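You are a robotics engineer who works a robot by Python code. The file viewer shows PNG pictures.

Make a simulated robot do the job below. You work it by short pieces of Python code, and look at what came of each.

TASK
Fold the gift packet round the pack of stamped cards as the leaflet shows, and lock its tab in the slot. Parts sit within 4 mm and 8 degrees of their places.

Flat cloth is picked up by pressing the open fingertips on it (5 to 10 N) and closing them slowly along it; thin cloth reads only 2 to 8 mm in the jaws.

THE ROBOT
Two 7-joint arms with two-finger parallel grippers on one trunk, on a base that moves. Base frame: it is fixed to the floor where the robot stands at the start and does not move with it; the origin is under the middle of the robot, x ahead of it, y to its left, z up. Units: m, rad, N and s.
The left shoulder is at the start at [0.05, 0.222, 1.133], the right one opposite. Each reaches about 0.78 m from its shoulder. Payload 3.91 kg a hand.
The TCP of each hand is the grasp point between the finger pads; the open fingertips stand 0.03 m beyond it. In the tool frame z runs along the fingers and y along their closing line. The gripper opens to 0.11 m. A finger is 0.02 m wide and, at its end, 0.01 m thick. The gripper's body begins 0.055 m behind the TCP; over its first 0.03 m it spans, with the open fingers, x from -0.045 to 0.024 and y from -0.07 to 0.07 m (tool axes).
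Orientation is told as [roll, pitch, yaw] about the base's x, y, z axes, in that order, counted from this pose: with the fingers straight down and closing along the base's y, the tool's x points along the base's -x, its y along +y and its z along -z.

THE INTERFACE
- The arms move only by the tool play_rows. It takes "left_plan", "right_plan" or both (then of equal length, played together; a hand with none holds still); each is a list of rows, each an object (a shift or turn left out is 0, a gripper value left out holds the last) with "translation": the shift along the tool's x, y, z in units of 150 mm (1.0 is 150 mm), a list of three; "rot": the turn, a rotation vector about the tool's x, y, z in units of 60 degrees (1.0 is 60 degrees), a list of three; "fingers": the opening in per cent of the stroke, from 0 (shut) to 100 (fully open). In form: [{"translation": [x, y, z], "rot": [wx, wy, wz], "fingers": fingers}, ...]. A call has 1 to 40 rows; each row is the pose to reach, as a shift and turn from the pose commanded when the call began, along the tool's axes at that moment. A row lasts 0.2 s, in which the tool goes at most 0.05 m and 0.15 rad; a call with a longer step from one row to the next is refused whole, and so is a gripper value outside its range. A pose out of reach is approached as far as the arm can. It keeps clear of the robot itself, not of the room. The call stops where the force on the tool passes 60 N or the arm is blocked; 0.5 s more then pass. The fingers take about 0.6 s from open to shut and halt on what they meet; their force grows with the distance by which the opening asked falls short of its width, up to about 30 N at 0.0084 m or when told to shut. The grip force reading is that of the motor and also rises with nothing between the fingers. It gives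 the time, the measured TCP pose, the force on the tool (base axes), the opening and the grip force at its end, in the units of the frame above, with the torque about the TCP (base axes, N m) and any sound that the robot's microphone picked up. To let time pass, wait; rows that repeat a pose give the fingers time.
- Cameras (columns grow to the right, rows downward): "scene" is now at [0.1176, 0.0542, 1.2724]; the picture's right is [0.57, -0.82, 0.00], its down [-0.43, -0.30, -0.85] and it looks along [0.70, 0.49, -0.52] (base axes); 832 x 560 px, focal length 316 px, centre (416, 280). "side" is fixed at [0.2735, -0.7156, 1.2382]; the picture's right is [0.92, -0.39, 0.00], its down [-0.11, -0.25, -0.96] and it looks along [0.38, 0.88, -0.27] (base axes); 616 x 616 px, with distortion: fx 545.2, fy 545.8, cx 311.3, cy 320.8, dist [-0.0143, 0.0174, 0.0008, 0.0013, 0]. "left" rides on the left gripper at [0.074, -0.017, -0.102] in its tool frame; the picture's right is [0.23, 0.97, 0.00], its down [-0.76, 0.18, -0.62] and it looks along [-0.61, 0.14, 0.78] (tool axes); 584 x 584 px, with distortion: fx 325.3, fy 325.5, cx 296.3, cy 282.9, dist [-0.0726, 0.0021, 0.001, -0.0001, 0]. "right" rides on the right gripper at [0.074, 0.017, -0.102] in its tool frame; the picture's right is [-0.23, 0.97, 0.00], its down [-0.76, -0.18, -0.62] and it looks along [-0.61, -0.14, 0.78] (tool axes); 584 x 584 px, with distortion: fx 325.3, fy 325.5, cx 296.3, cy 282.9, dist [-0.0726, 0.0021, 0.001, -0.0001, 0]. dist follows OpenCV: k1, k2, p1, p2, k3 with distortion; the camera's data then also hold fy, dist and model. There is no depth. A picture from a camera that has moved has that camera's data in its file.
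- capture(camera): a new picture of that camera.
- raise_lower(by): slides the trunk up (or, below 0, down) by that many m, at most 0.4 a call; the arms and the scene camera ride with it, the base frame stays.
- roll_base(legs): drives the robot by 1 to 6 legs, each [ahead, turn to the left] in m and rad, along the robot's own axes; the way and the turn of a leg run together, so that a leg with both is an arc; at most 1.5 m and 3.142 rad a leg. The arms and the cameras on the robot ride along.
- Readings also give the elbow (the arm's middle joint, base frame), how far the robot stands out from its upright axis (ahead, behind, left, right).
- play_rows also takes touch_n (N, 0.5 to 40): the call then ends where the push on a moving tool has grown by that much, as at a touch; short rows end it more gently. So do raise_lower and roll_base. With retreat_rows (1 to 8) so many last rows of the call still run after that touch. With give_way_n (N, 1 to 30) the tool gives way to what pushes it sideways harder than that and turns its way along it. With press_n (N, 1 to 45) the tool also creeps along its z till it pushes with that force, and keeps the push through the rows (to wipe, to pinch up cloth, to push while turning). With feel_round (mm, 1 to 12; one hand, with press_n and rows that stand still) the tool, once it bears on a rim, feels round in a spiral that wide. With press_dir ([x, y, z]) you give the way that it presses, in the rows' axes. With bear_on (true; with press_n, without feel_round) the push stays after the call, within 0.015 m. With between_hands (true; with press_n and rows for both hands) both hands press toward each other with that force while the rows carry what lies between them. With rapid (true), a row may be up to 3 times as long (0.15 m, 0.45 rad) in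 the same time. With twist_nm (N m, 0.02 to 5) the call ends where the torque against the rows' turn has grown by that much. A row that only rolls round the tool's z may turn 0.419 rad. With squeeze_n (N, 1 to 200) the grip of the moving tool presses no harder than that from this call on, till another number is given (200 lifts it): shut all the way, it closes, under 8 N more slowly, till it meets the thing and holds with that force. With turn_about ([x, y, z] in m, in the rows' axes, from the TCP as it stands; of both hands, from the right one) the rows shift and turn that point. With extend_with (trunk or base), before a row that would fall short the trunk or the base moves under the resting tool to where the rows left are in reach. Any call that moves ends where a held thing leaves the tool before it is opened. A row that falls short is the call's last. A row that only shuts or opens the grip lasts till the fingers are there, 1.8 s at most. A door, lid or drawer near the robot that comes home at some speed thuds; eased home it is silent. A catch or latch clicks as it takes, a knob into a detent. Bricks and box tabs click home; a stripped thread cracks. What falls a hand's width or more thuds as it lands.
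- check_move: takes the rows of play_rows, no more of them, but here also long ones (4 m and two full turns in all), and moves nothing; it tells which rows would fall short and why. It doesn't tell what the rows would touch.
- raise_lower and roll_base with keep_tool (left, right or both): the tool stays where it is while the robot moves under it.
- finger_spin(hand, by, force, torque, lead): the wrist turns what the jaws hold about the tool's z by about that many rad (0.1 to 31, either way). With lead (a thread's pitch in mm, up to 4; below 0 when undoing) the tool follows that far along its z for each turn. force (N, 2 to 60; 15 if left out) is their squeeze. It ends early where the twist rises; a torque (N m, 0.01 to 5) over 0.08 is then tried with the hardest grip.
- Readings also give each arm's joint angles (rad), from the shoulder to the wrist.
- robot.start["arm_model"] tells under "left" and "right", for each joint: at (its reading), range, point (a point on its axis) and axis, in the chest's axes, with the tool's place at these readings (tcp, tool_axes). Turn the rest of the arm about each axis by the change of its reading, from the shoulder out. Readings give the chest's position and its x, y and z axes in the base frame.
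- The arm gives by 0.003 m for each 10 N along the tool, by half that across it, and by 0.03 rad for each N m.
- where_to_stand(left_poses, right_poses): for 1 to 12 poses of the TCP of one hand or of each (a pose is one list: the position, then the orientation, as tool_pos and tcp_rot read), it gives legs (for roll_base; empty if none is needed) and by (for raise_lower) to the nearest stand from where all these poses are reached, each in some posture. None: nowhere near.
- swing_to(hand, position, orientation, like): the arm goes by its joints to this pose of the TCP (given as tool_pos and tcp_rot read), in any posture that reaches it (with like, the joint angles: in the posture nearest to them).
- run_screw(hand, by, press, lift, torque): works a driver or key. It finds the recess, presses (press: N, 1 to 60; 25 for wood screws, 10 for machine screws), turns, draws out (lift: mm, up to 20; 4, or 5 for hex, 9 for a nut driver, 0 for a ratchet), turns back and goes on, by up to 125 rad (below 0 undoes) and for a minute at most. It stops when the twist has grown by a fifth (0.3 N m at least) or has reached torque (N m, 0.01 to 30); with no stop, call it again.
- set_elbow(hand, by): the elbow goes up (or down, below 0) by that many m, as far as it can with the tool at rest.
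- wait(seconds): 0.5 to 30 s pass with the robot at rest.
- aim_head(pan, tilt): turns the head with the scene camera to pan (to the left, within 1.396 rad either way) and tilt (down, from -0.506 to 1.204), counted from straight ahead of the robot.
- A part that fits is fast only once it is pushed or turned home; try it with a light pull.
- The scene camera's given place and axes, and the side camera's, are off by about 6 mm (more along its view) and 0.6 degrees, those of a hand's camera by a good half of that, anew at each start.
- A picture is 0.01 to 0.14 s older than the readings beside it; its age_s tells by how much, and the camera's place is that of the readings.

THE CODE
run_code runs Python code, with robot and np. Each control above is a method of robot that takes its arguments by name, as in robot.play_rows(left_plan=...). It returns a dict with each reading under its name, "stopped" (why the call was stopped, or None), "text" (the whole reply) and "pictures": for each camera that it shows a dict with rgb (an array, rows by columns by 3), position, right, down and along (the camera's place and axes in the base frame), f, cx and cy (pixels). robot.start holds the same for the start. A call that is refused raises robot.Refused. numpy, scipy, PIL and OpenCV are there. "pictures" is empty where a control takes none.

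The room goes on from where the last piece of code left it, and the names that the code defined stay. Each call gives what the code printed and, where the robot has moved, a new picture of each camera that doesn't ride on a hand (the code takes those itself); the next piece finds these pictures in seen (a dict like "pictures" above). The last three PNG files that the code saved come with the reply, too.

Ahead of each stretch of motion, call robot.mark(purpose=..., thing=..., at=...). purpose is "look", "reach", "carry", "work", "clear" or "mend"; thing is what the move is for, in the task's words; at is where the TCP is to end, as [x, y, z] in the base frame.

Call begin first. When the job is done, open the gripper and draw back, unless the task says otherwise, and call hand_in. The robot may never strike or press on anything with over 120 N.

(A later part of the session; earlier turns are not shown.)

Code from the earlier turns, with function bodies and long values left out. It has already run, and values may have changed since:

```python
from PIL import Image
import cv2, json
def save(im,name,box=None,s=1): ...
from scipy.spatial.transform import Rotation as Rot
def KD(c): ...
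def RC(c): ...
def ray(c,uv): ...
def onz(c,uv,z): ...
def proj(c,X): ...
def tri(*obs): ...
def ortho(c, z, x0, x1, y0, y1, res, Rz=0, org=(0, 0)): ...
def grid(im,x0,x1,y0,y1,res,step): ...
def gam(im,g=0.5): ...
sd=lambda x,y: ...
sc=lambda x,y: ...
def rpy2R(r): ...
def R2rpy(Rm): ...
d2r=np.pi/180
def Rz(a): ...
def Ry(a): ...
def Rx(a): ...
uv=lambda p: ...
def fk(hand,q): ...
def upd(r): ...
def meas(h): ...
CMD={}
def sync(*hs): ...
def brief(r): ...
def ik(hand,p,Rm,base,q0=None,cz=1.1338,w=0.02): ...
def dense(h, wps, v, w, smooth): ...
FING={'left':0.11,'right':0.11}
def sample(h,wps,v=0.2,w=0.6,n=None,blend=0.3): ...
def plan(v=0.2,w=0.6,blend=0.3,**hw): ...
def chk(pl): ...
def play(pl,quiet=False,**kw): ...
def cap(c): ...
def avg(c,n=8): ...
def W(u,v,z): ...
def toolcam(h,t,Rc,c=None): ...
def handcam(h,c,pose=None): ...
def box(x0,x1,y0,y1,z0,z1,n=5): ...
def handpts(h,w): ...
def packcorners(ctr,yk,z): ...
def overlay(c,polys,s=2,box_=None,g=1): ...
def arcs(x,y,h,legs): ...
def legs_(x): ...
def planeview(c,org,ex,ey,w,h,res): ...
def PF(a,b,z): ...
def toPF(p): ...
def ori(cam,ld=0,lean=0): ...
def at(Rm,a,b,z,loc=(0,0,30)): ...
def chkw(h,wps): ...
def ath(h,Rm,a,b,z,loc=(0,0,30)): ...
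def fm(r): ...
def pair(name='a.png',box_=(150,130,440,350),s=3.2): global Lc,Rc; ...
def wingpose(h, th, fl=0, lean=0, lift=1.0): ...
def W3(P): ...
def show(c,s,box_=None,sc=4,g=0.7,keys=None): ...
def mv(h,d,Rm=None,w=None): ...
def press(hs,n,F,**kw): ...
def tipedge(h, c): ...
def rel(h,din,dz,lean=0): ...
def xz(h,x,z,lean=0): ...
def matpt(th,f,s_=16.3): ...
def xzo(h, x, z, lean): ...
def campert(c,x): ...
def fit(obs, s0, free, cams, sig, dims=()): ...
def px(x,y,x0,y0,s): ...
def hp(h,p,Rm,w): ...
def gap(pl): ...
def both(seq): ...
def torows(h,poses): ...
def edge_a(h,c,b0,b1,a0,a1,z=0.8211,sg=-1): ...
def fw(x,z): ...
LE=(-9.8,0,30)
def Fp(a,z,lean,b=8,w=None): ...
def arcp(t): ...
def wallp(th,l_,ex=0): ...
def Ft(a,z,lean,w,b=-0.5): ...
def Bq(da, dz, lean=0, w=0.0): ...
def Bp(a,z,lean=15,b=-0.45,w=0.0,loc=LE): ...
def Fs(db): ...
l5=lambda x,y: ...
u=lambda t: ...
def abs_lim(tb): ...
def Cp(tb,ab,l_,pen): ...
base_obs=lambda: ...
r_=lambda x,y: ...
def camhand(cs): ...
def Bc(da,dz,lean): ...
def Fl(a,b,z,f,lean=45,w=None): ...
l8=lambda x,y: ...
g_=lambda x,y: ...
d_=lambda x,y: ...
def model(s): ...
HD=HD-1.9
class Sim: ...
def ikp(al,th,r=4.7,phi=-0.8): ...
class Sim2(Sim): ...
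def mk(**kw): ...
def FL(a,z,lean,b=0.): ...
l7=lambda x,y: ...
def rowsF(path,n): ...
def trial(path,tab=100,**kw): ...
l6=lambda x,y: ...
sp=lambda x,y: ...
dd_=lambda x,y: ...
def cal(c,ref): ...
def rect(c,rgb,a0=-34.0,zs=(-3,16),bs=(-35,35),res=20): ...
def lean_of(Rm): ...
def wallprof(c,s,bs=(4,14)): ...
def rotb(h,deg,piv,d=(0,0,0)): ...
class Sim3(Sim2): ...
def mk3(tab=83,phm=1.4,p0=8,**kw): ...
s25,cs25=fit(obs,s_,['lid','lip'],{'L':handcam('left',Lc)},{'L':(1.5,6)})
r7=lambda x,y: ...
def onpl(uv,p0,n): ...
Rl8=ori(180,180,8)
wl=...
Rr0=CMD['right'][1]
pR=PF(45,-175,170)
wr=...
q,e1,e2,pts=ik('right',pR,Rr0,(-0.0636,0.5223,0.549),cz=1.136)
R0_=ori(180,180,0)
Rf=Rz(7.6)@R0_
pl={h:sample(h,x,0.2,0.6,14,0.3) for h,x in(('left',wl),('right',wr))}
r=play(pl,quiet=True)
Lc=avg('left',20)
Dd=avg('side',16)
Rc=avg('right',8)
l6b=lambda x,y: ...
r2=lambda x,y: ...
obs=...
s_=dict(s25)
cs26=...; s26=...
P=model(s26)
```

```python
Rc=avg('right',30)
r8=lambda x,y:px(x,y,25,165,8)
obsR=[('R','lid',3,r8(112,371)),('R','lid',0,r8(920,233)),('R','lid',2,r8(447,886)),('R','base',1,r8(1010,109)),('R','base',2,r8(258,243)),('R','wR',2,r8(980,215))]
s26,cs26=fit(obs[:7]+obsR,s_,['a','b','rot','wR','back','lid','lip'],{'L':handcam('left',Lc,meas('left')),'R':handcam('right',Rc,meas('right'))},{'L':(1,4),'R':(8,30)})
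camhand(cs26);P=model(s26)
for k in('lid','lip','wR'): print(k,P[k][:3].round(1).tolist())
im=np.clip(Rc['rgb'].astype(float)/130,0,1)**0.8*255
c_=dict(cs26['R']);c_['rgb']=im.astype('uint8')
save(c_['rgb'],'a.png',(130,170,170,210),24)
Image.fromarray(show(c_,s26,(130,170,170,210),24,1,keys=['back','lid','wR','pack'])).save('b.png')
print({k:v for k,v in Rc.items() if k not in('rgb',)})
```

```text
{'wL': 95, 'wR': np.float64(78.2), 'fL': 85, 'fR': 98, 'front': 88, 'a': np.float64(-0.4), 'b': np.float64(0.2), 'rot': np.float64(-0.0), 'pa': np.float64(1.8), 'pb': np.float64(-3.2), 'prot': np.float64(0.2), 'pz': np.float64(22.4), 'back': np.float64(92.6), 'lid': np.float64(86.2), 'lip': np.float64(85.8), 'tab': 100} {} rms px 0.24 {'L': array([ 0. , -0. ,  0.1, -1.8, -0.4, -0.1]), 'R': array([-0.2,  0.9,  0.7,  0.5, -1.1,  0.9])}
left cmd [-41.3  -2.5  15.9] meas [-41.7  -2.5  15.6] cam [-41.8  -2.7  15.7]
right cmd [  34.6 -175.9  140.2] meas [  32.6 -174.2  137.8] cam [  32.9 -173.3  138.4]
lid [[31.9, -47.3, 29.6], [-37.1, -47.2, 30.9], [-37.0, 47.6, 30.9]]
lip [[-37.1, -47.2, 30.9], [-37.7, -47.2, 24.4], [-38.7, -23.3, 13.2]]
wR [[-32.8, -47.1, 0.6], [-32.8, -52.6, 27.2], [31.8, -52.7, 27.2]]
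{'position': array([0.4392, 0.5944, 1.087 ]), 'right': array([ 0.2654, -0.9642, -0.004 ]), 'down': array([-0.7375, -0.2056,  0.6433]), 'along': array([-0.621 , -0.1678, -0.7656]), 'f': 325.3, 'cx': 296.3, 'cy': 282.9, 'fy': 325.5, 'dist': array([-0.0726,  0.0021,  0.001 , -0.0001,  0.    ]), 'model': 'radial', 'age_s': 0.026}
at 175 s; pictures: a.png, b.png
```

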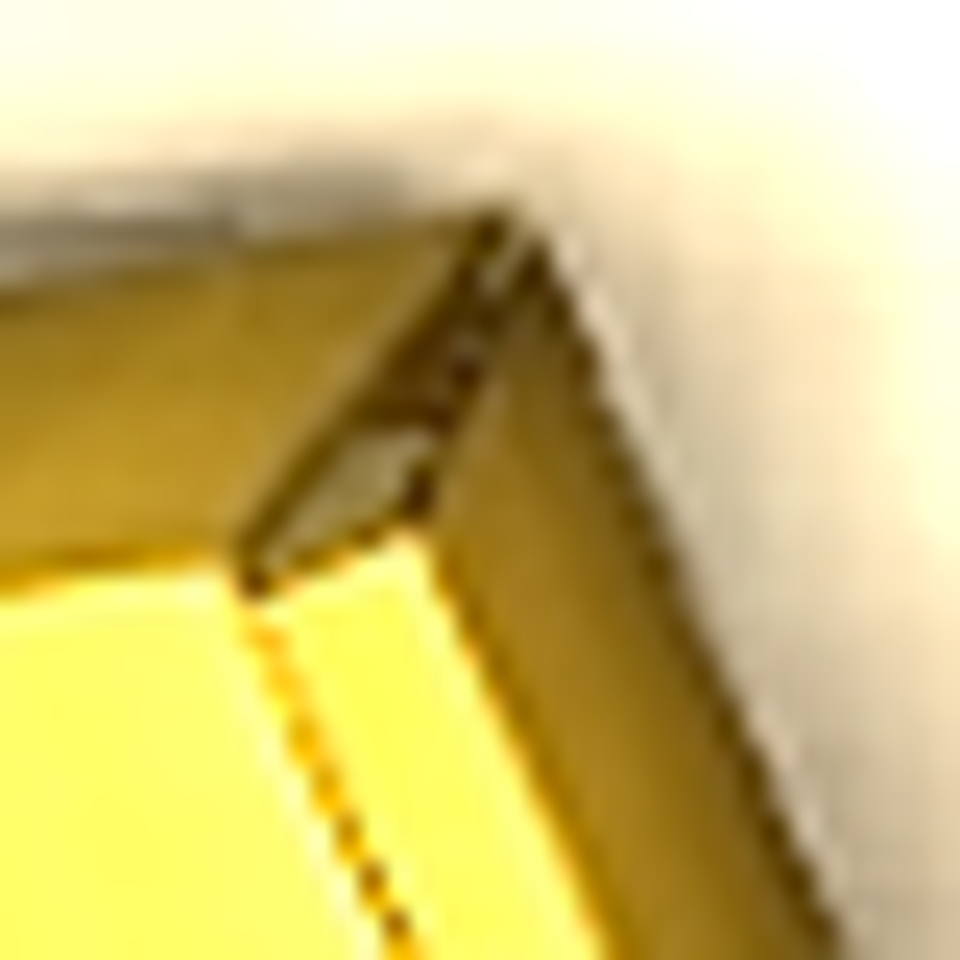

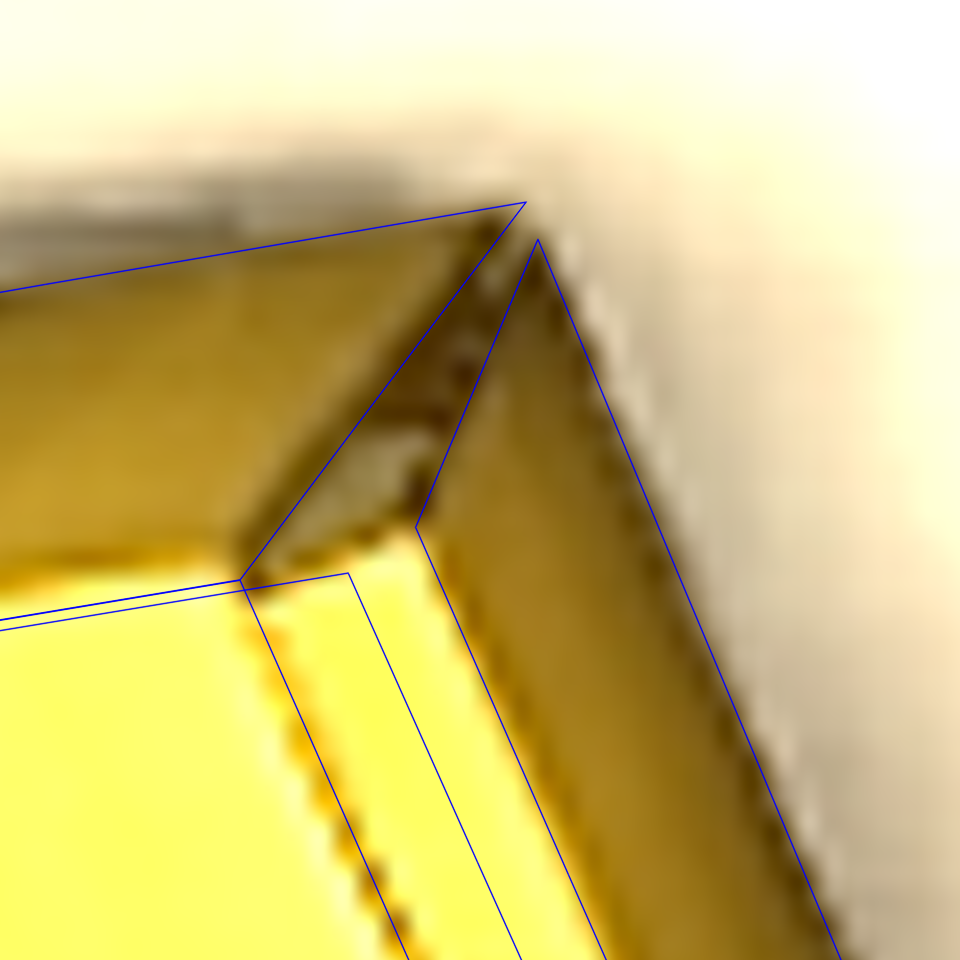

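```python
for xy in((400,425),(360,432),(430,420)):
    print(toPF(onz(cs26['R'],px(*xy,130,170,24),0.8211)).round(1))
print('hinge',toPF(onz(cs26['R'],px(480,212,130,170,24),0.8203)).round(1),toPF(onz(cs26['R'],px(300,245,130,170,24),0.8203)).round(1),toPF(cs26['R']['position']).round(0))
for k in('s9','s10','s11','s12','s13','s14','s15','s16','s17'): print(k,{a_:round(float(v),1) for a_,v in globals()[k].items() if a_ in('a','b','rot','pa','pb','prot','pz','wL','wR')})
```

```text
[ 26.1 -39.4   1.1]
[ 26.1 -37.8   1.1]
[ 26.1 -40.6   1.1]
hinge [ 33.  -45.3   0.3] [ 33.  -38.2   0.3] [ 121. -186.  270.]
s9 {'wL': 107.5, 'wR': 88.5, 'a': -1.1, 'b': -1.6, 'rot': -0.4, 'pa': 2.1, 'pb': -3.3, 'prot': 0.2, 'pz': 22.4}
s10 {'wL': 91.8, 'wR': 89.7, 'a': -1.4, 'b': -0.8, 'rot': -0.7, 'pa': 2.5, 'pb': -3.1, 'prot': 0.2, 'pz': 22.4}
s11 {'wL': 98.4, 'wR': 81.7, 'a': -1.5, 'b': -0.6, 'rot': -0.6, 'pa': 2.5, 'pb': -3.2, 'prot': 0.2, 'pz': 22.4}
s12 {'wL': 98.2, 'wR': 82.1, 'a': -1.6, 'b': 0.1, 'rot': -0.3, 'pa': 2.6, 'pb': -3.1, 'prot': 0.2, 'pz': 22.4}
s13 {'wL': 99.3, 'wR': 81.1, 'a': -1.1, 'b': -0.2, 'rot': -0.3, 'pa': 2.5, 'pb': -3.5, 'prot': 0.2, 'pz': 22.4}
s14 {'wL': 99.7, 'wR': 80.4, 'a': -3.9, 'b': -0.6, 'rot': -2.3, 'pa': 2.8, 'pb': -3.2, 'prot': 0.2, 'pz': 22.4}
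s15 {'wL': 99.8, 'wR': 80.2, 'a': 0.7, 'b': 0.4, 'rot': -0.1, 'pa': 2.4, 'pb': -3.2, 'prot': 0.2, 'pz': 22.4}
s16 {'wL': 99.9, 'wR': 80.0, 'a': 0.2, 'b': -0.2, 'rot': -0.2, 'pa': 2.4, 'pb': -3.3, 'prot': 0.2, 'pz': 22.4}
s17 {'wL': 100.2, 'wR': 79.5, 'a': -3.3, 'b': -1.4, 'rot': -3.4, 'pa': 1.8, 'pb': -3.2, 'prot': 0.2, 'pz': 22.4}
at 175 s; pictures: none, as the robot has not moved
```

```python
ims=[]
for k in('18','19','20'):
    c=globals()['cs'+k]['L'];s=dict(globals()['s'+k]);u0_,v0_=np.round(proj(c,W3([(-32.3,45,27)]))[0]).astype(int);bx=(u0_-20,v0_-18,u0_+16,v0_+12)
    c2=dict(c);c2['rgb']=(np.clip(c['rgb']/170.,0,1)**0.6*255).astype('uint8')
    raw=cv2.resize(c2['rgb'][bx[1]:bx[3],bx[0]:bx[2]],None,fx=15,fy=15,interpolation=cv2.INTER_CUBIC)
    polys=[]
    for w_ in(90,95,100):
        s['wL']=w_;polys.append(W3(model(s)['wL'][:2]))
    polys.append(W3(model(s)['front']))
    ims.append(np.vstack([raw,overlay(c2,polys,15,bx,1)]))
save(np.hstack(ims),'a.png')
```

```text
at 175 s; pictures: a.png
```

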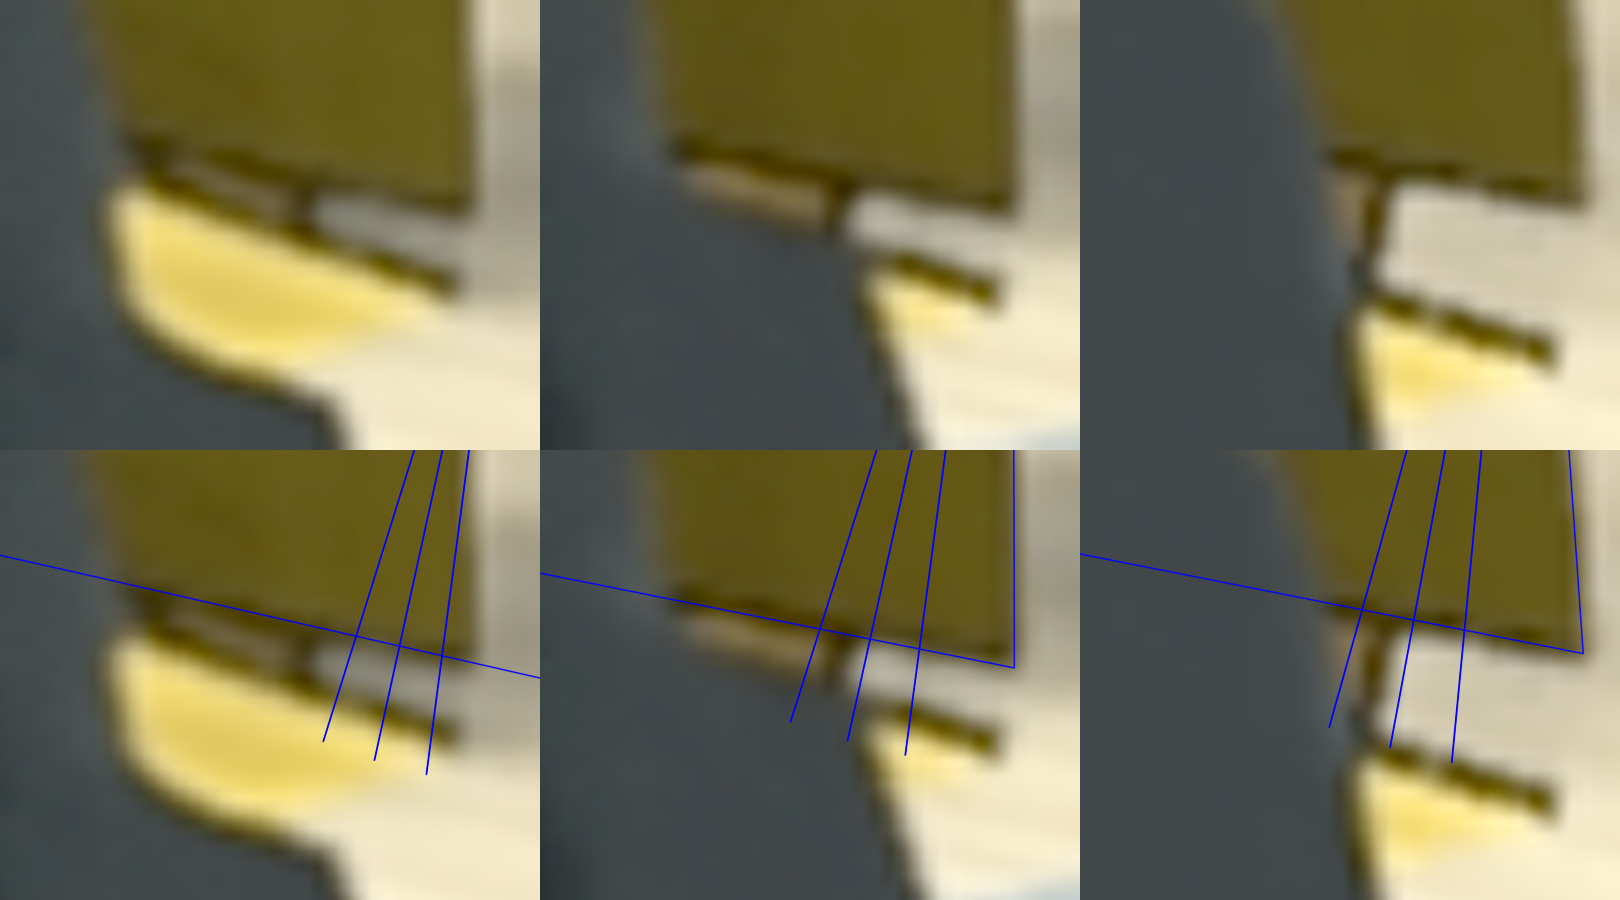

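```python
def rolled(roll,lean=0,yaw=0): return Rz(yaw)@Rot.from_rotvec(Rz(HD)@np.array([1.,0,0])*roll*d2r).as_matrix()@ori(180,180,lean)
Rg5=rolled(5);Rm1=rolled(2,5)
wl=[(at(Rm1,-30,-2.0,15.6),Rm1,0.110,0.05),(at(Rg5,0,-1.6,16.4),Rg5,0.110,0.05)]
pl=plan(left=wl,w=0.25);n0=len(pl['left'])
for w_,b_ in((0.105,-1.2),(0.100,0.0),(0.096,1.0),(0.092,1.4),(0.092,1.4)): pl['left'].append((at(Rg5,0,b_,16.4),Rg5,w_))
chk(pl);print(gap(pl))
for p,Rm,f in pl['left']:
    ys=[toPF(p+Rm@np.array([0,sg*f/2,zz])).round(1) for sg in(1,-1) for zz in(0.03,0.014)]
    print([y.tolist() for y in ys])
```

```text
n 13 every row is in reach
[84. 76. 66. 57. 49. 43. 39. 38. 39. 40. 41. 41. 41.]
[[-48.4, 52.6, 14.9], [-50.5, 52.5, 30.7], [-48.4, -57.4, 14.4], [-50.5, -57.5, 30.3]]
[[-41.7, 52.7, 15.8], [-43.5, 52.5, 31.7], [-41.6, -57.3, 14.1], [-43.5, -57.5, 30.0]]
[[-33.5, 52.9, 17.0], [-35.0, 52.4, 32.9], [-33.5, -57.1, 13.8], [-35.0, -57.5, 29.7]]
[[-25.4, 53.0, 18.1], [-26.6, 52.3, 34.0], [-25.4, -56.9, 13.3], [-26.5, -57.6, 29.3]]
[[-17.3, 53.1, 19.0], [-18.2, 52.2, 35.0], [-17.3, -56.7, 12.8], [-18.1, -57.7, 28.7]]
[[-9.3, 53.1, 20.0], [-9.7, 52.0, 36.0], [-9.2, -56.6, 12.2], [-9.6, -57.7, 28.2]]
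[[-2.6, 53.2, 20.9], [-2.7, 51.9, 36.8], [-2.6, -56.4, 11.8], [-2.7, -57.8, 27.7]]
[[0.0, 53.2, 21.2], [0.0, 51.8, 37.1], [0.0, -56.4, 11.6], [0.0, -57.8, 27.5]]
[[-0.0, 51.1, 21.0], [-0.0, 49.7, 36.9], [-0.0, -53.5, 11.8], [-0.0, -54.9, 27.8]]
[[-0.0, 49.8, 20.8], [0.0, 48.4, 36.7], [-0.0, -49.8, 12.0], [-0.0, -51.2, 28.0]]
[[0.0, 48.8, 20.6], [0.0, 47.4, 36.5], [0.0, -46.8, 12.2], [-0.0, -48.2, 28.2]]
[[0.0, 47.2, 20.4], [-0.0, 45.8, 36.3], [-0.0, -44.4, 12.4], [-0.0, -45.8, 28.3]]
[[0.0, 47.2, 20.4], [-0.0, 45.8, 36.3], [-0.0, -44.4, 12.4], [-0.0, -45.8, 28.3]]
at 175 s; pictures: scene, side
```

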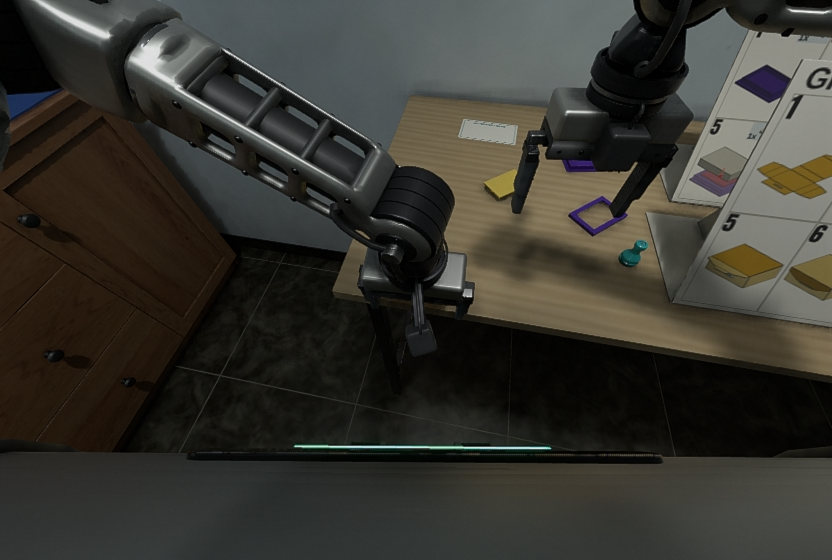

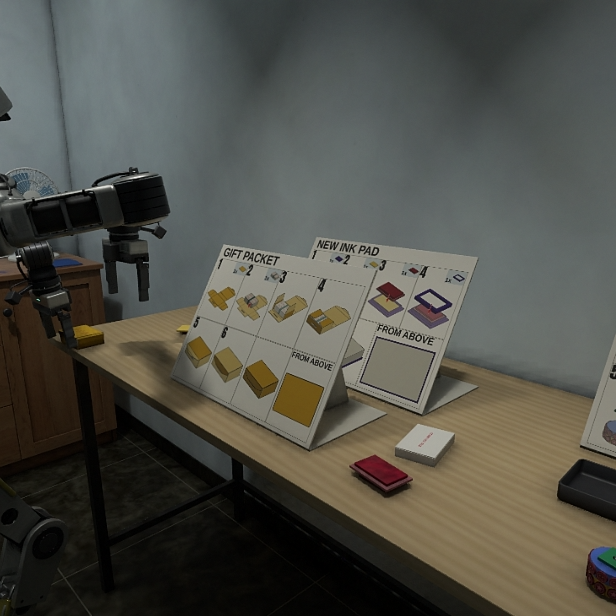

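```python
robot.mark(purpose='work',thing='side walls of the gift packet: press them upright',at=[float(x) for x in pl['left'][-1][0]])
r=play(pl,quiet=True);fm(r)
Lc=avg('left',12);Rc=avg('right',20)
save(gam(Lc['rgb'],0.6),'a.png',(130,100,450,340),5)
save(gam(Rc['rgb'],0.7),'b.png',(25,165,195,290),8)
print(np.round(lean_of(meas('left')[1]),2))
```

```text
left tip [-1.9  2.8 16.2] F [ 0.25 -0.43 -0.6 ] M [ 0.025 -0.043 -0.01 ] w 0.0946 g 10.5 q7 -1.714
right tip [  43.5 -174.3  138.2] F [-0.12 -1.04 -0.1 ] M [ 0.049  0.012 -0.02 ] w 0.1099 g 0.0 q7 1.178
t 178.7 []
[0.24 5.44]
at 179 s; pictures: scene, side, a.png, b.png
```

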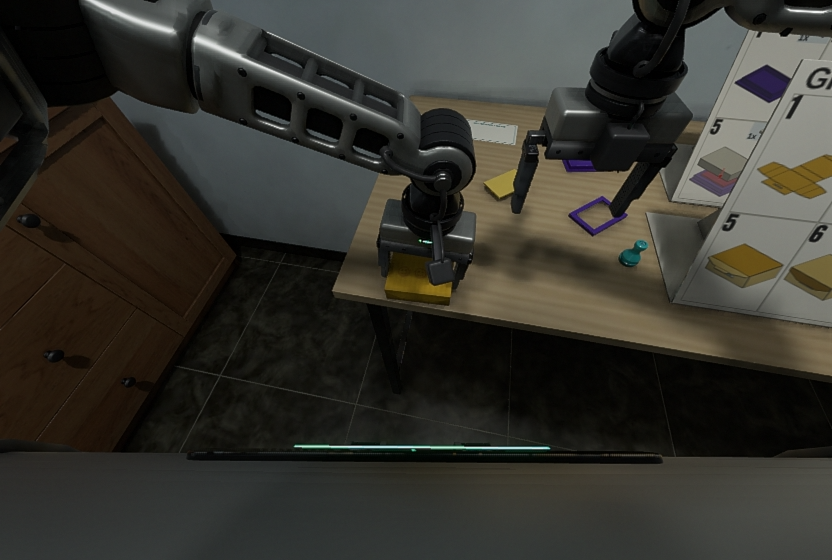

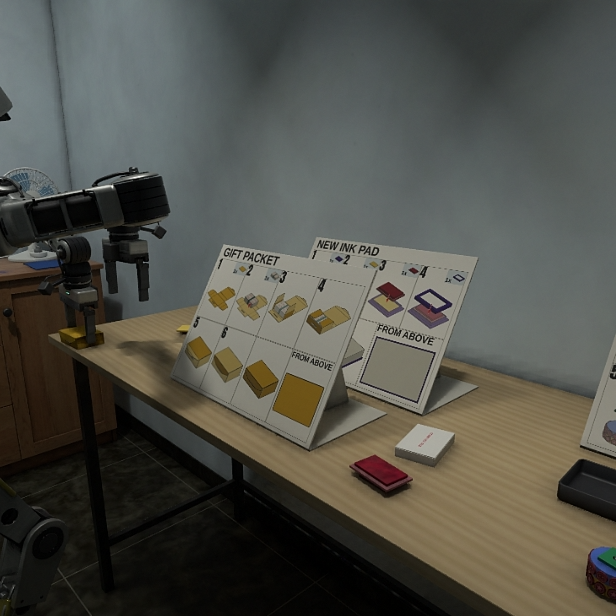

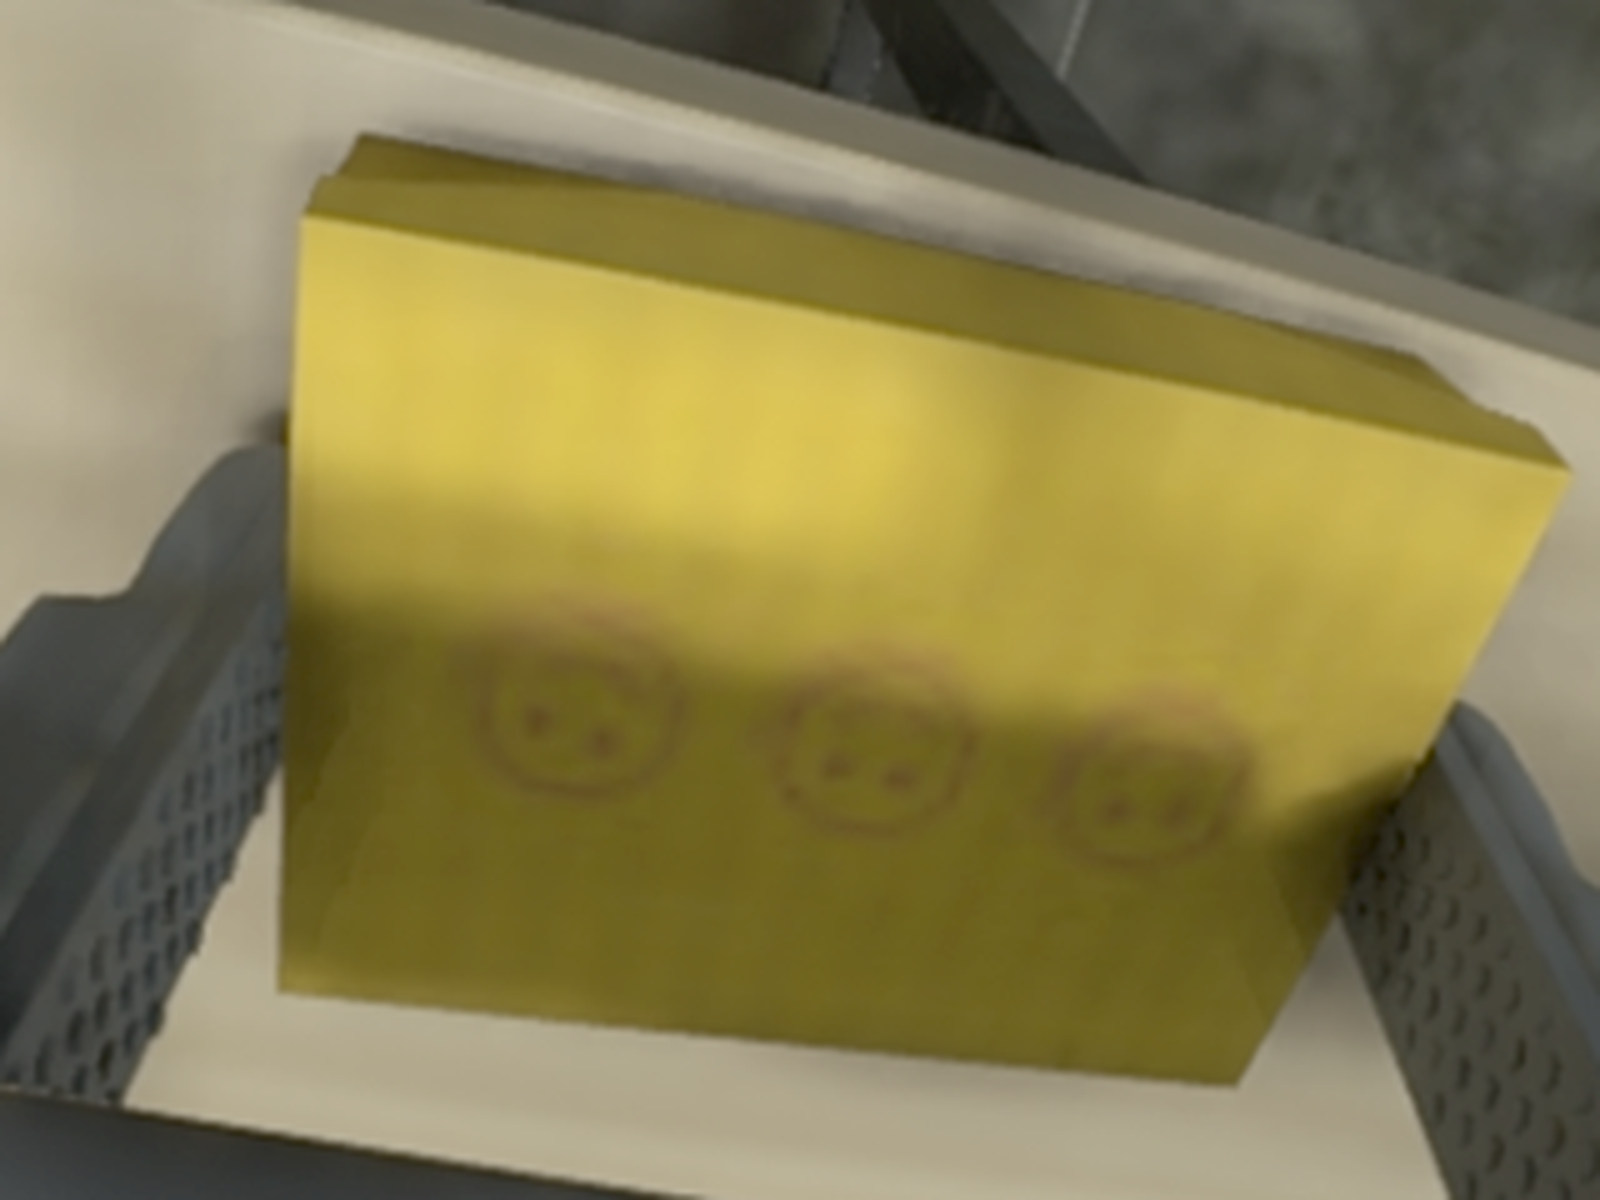

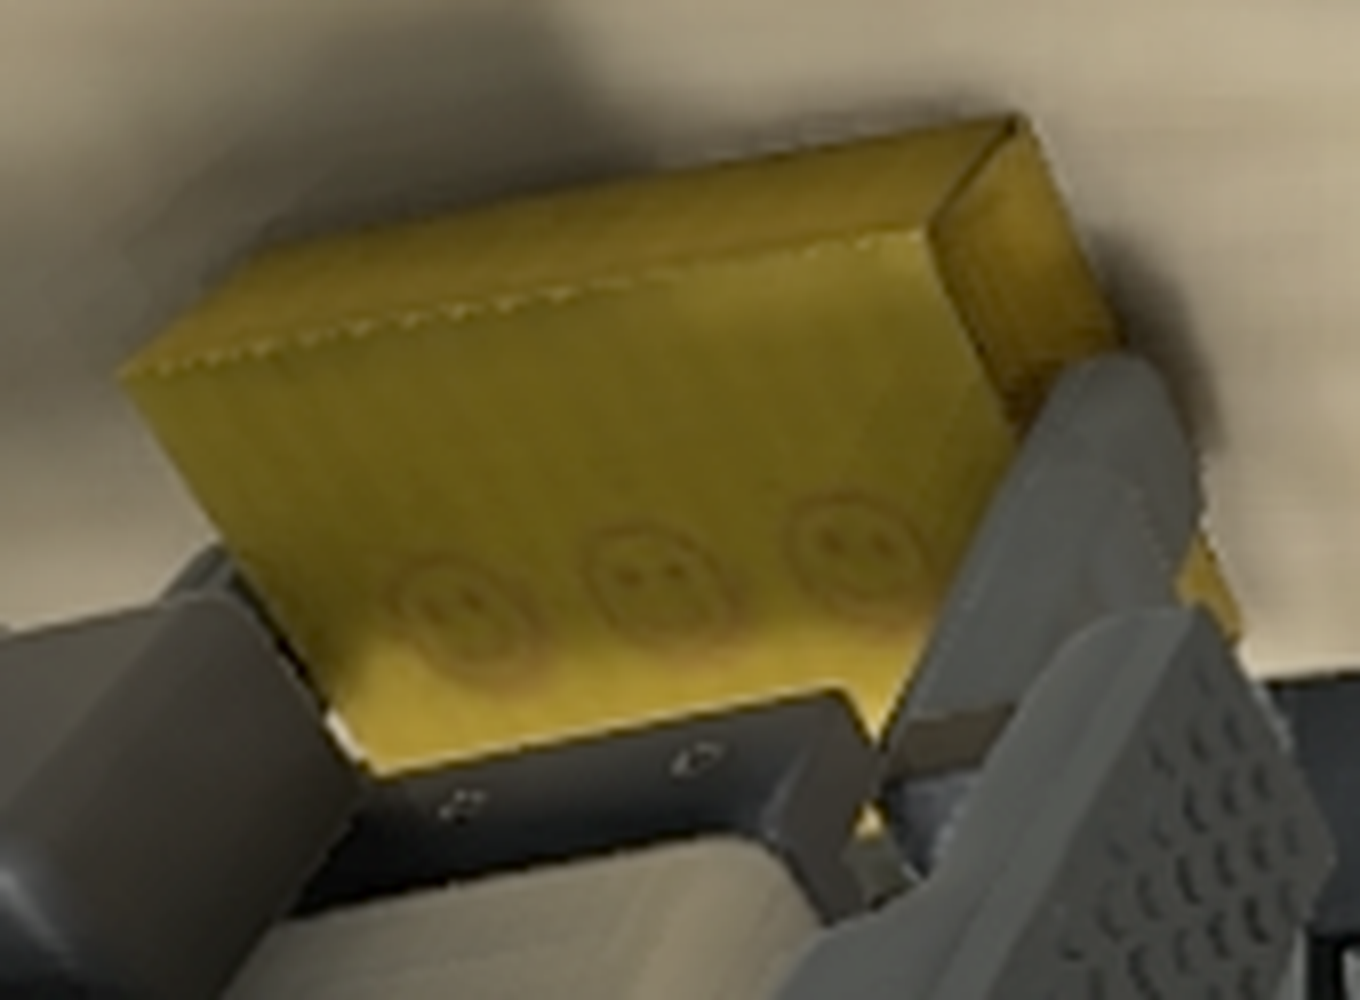

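```python
c0=PF(-0.4,-0.8,0);c1=PF(54.6,5,0);p0,Rr=CMD['left']
pT=c1+Rz(7.6)@(p0-c0);RT=Rz(7.6)@Rr
pl=plan(left=[(pT,RT,FING['left'],0.05)],w=0.3,blend=0.5)
chk(pl);print(gap(pl))
robot.mark(purpose='carry',thing='gift packet back to its place on the table',at=[float(x) for x in pT])
r=play(pl,quiet=True);fm(r)
if not r['stopped']:
    robot.mark(purpose='clear',thing='gift packet',at=[float(x) for x in pT])
    r=play({'left':[(pT,RT,w_) for w_ in(0.097,0.103,0.110)]},quiet=True);fm(r)
Lc=avg('left',12);Rc=avg('right',30)
save(gam(Lc['rgb'],0.6),'a.png',(130,100,450,340),5)
save(gam(Rc['rgb'],0.7),'b.png',(0,100,190,250),8)
```

```text
n 9 every row is in reach
[41. 40. 40. 39. 40. 40. 41. 41. 41.]
left tip [53.6  7.7 15.2] F [-0.37  0.16 -0.5 ] M [ 0.018 -0.008 -0.02 ] w 0.0946 g 10.5 q7 -1.799
right tip [  43.5 -174.3  138.2] F [-0.03 -0.32  0.  ] M [0.022 0.001 0.04 ] w 0.1099 g 0.0 q7 1.178
t 180.8 []
left tip [53.9  7.6 15.3] F [-0.04  0.02 -0.34] M [-0.018  0.008 -0.01 ] w 0.1101 g 0.1 q7 -1.796
right tip [  43.5 -174.3  138.2] F [ 0.01 -0.23 -0.04] M [ 0.022  0.001 -0.02 ] w 0.1099 g 0.1 q7 1.178
t 182.0 []
at 182 s; pictures: scene, side, a.png, b.png
```

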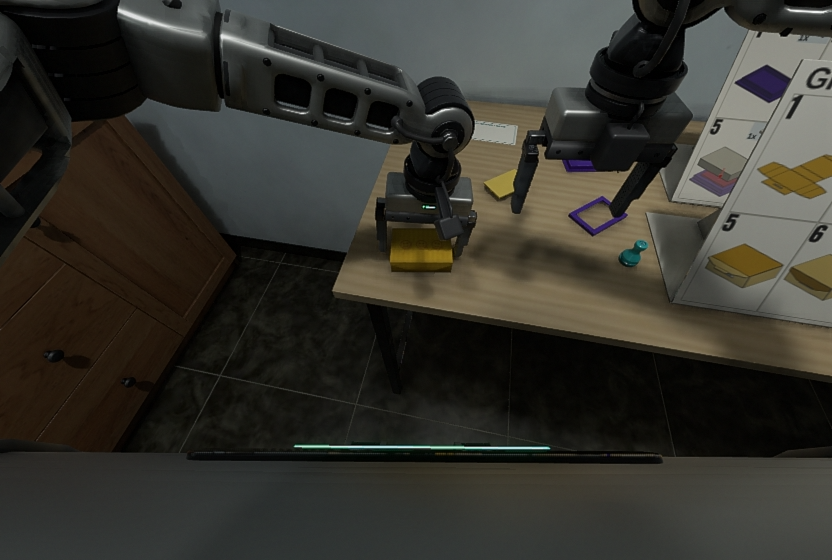

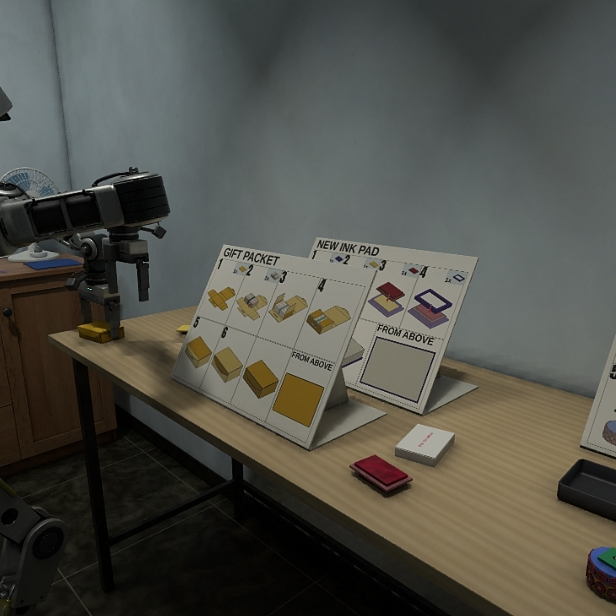

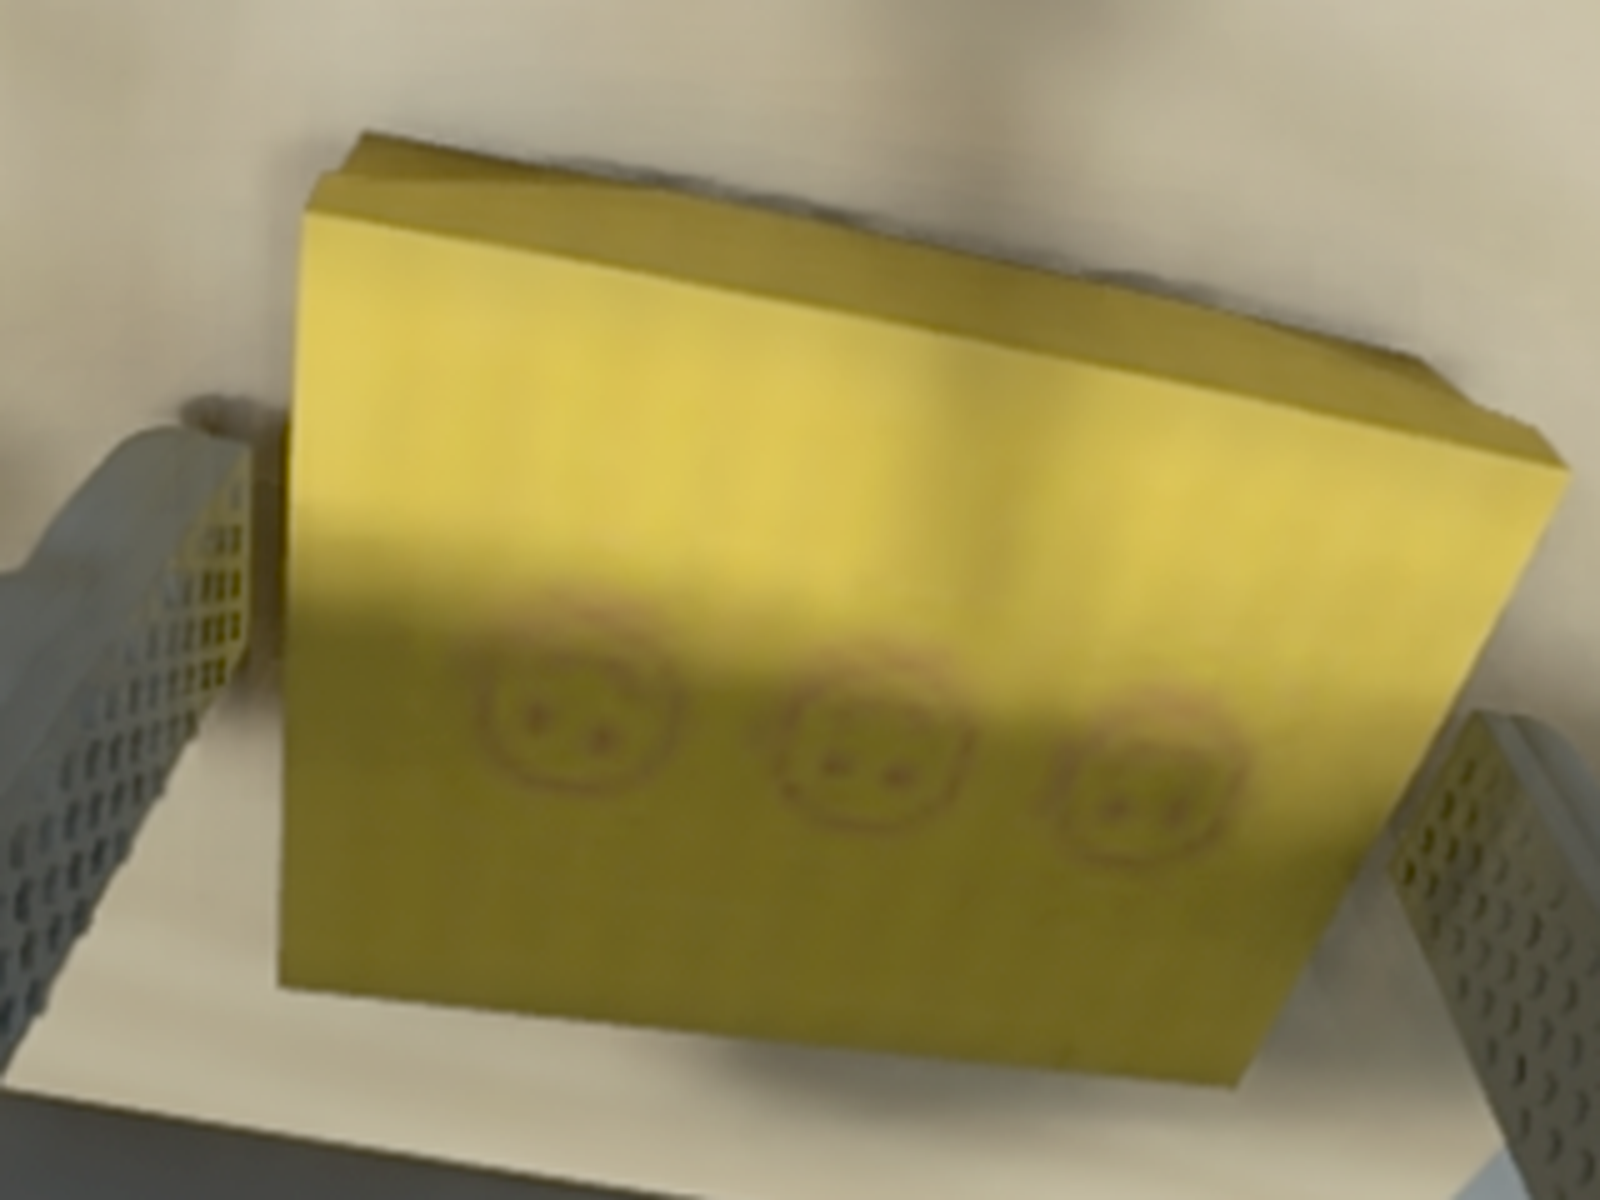

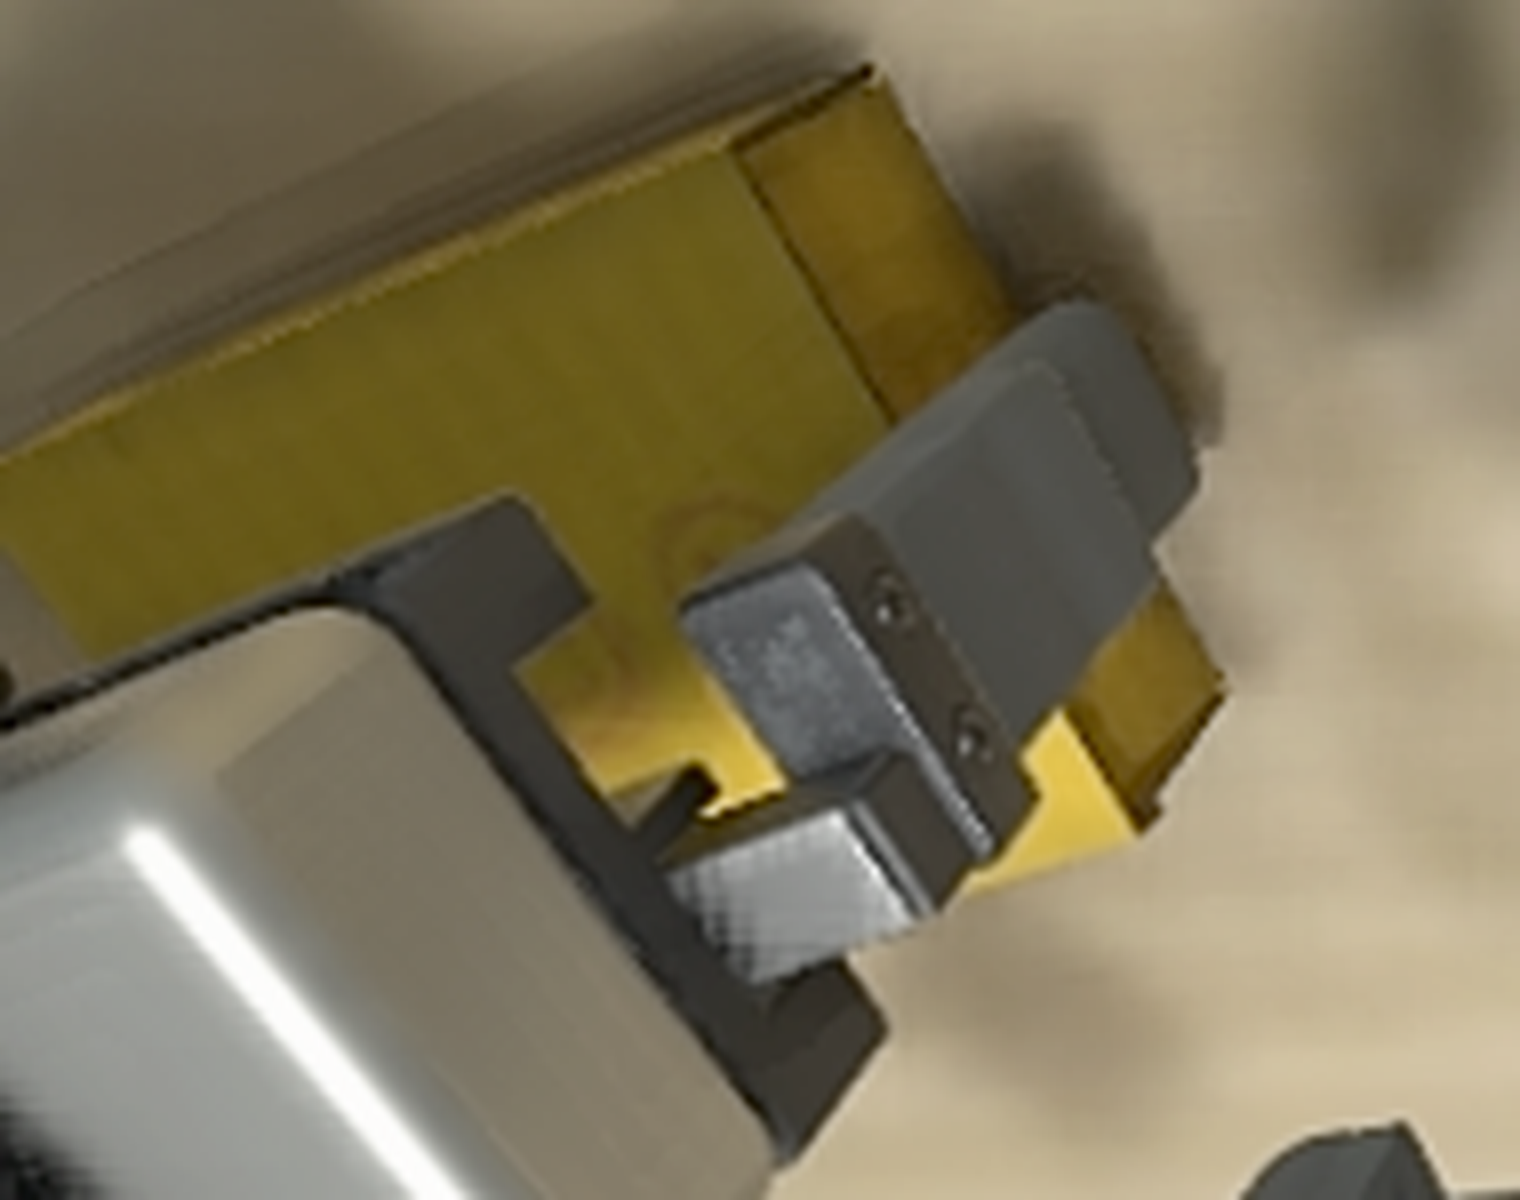

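```python
l5b=lambda x,y:px(x,y,130,100,5);r8b=lambda x,y:px(x,y,0,100,8)
obs=[('L','front',0,l5b(365,130)),('L','front',3,l5b(1421,357)),('L','lip',1,l5b(322,173)),('L','lip',0,l5b(305,210)),('L','lip',4,l5b(1535,426)),('L','lip',5,l5b(1571,468)),('L','lid',0,l5b(278,986)),('L','lid',3,l5b(1238,1088)),
('R','lid',0,r8b(731,147)),('R','base',1,r8b(873,65)),('R','lid',1,r8b(1141,836)),('R','base',0,r8b(1228,690))]
s_=dict(s26);s_.update(a=54.6,b=5,rot=7.6,wR=92,fR=88,wL=93,fL=87)
s27,cs27=fit(obs,s_,['a','b','rot','back','lid','lip'],{'L':handcam('left',Lc,meas('left')),'R':handcam('right',Rc,meas('right'))},{'L':(1.5,5),'R':(1.5,5)})
c2=dict(cs27['R']);c2['rgb']=(np.clip(Rc['rgb']/110.,0,1)**0.8*255).astype('uint8');ims=[]
for bx in((125,178,161,212),(82,100,118,134)):
    raw=cv2.resize(c2['rgb'][bx[1]:bx[3],bx[0]:bx[2]],None,fx=20,fy=20,interpolation=cv2.INTER_CUBIC);polys=[]
    for w_ in(90,95,100):
        s=dict(s27);s['wR']=w_;Pw=model(s)['wR']+Rz(s['rot'])@np.array([0,-0.55,0]);polys.append(W3(Pw))
    ims.append(np.vstack([raw,overlay(c2,polys,20,bx,1)]))
save(np.hstack(ims),'a.png')
Image.fromarray(show(cs27['R'],s27,(0,100,190,250),8,0.7,keys=['back','lid','front','lip'])).save('b.png')
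```

```text
{'wL': 93, 'wR': 92, 'fL': 87, 'fR': 88, 'front': 88, 'a': np.float64(53.8), 'b': np.float64(5.5), 'rot': np.float64(7.6), 'pa': np.float64(1.8), 'pb': np.float64(-3.2), 'prot': np.float64(0.2), 'pz': np.float64(22.4), 'back': np.float64(91.2), 'lid': np.float64(88.8), 'lip': np.float64(84.8), 'tab': 100} {} rms px 0.28 {'L': array([ 0.5, -1.1,  0.2,  1.7,  1.6, -0.9]), 'R': array([-0.5,  1.1, -0.6,  2. ,  2.4, -0.9])}
at 182 s; pictures: a.png, b.png
```

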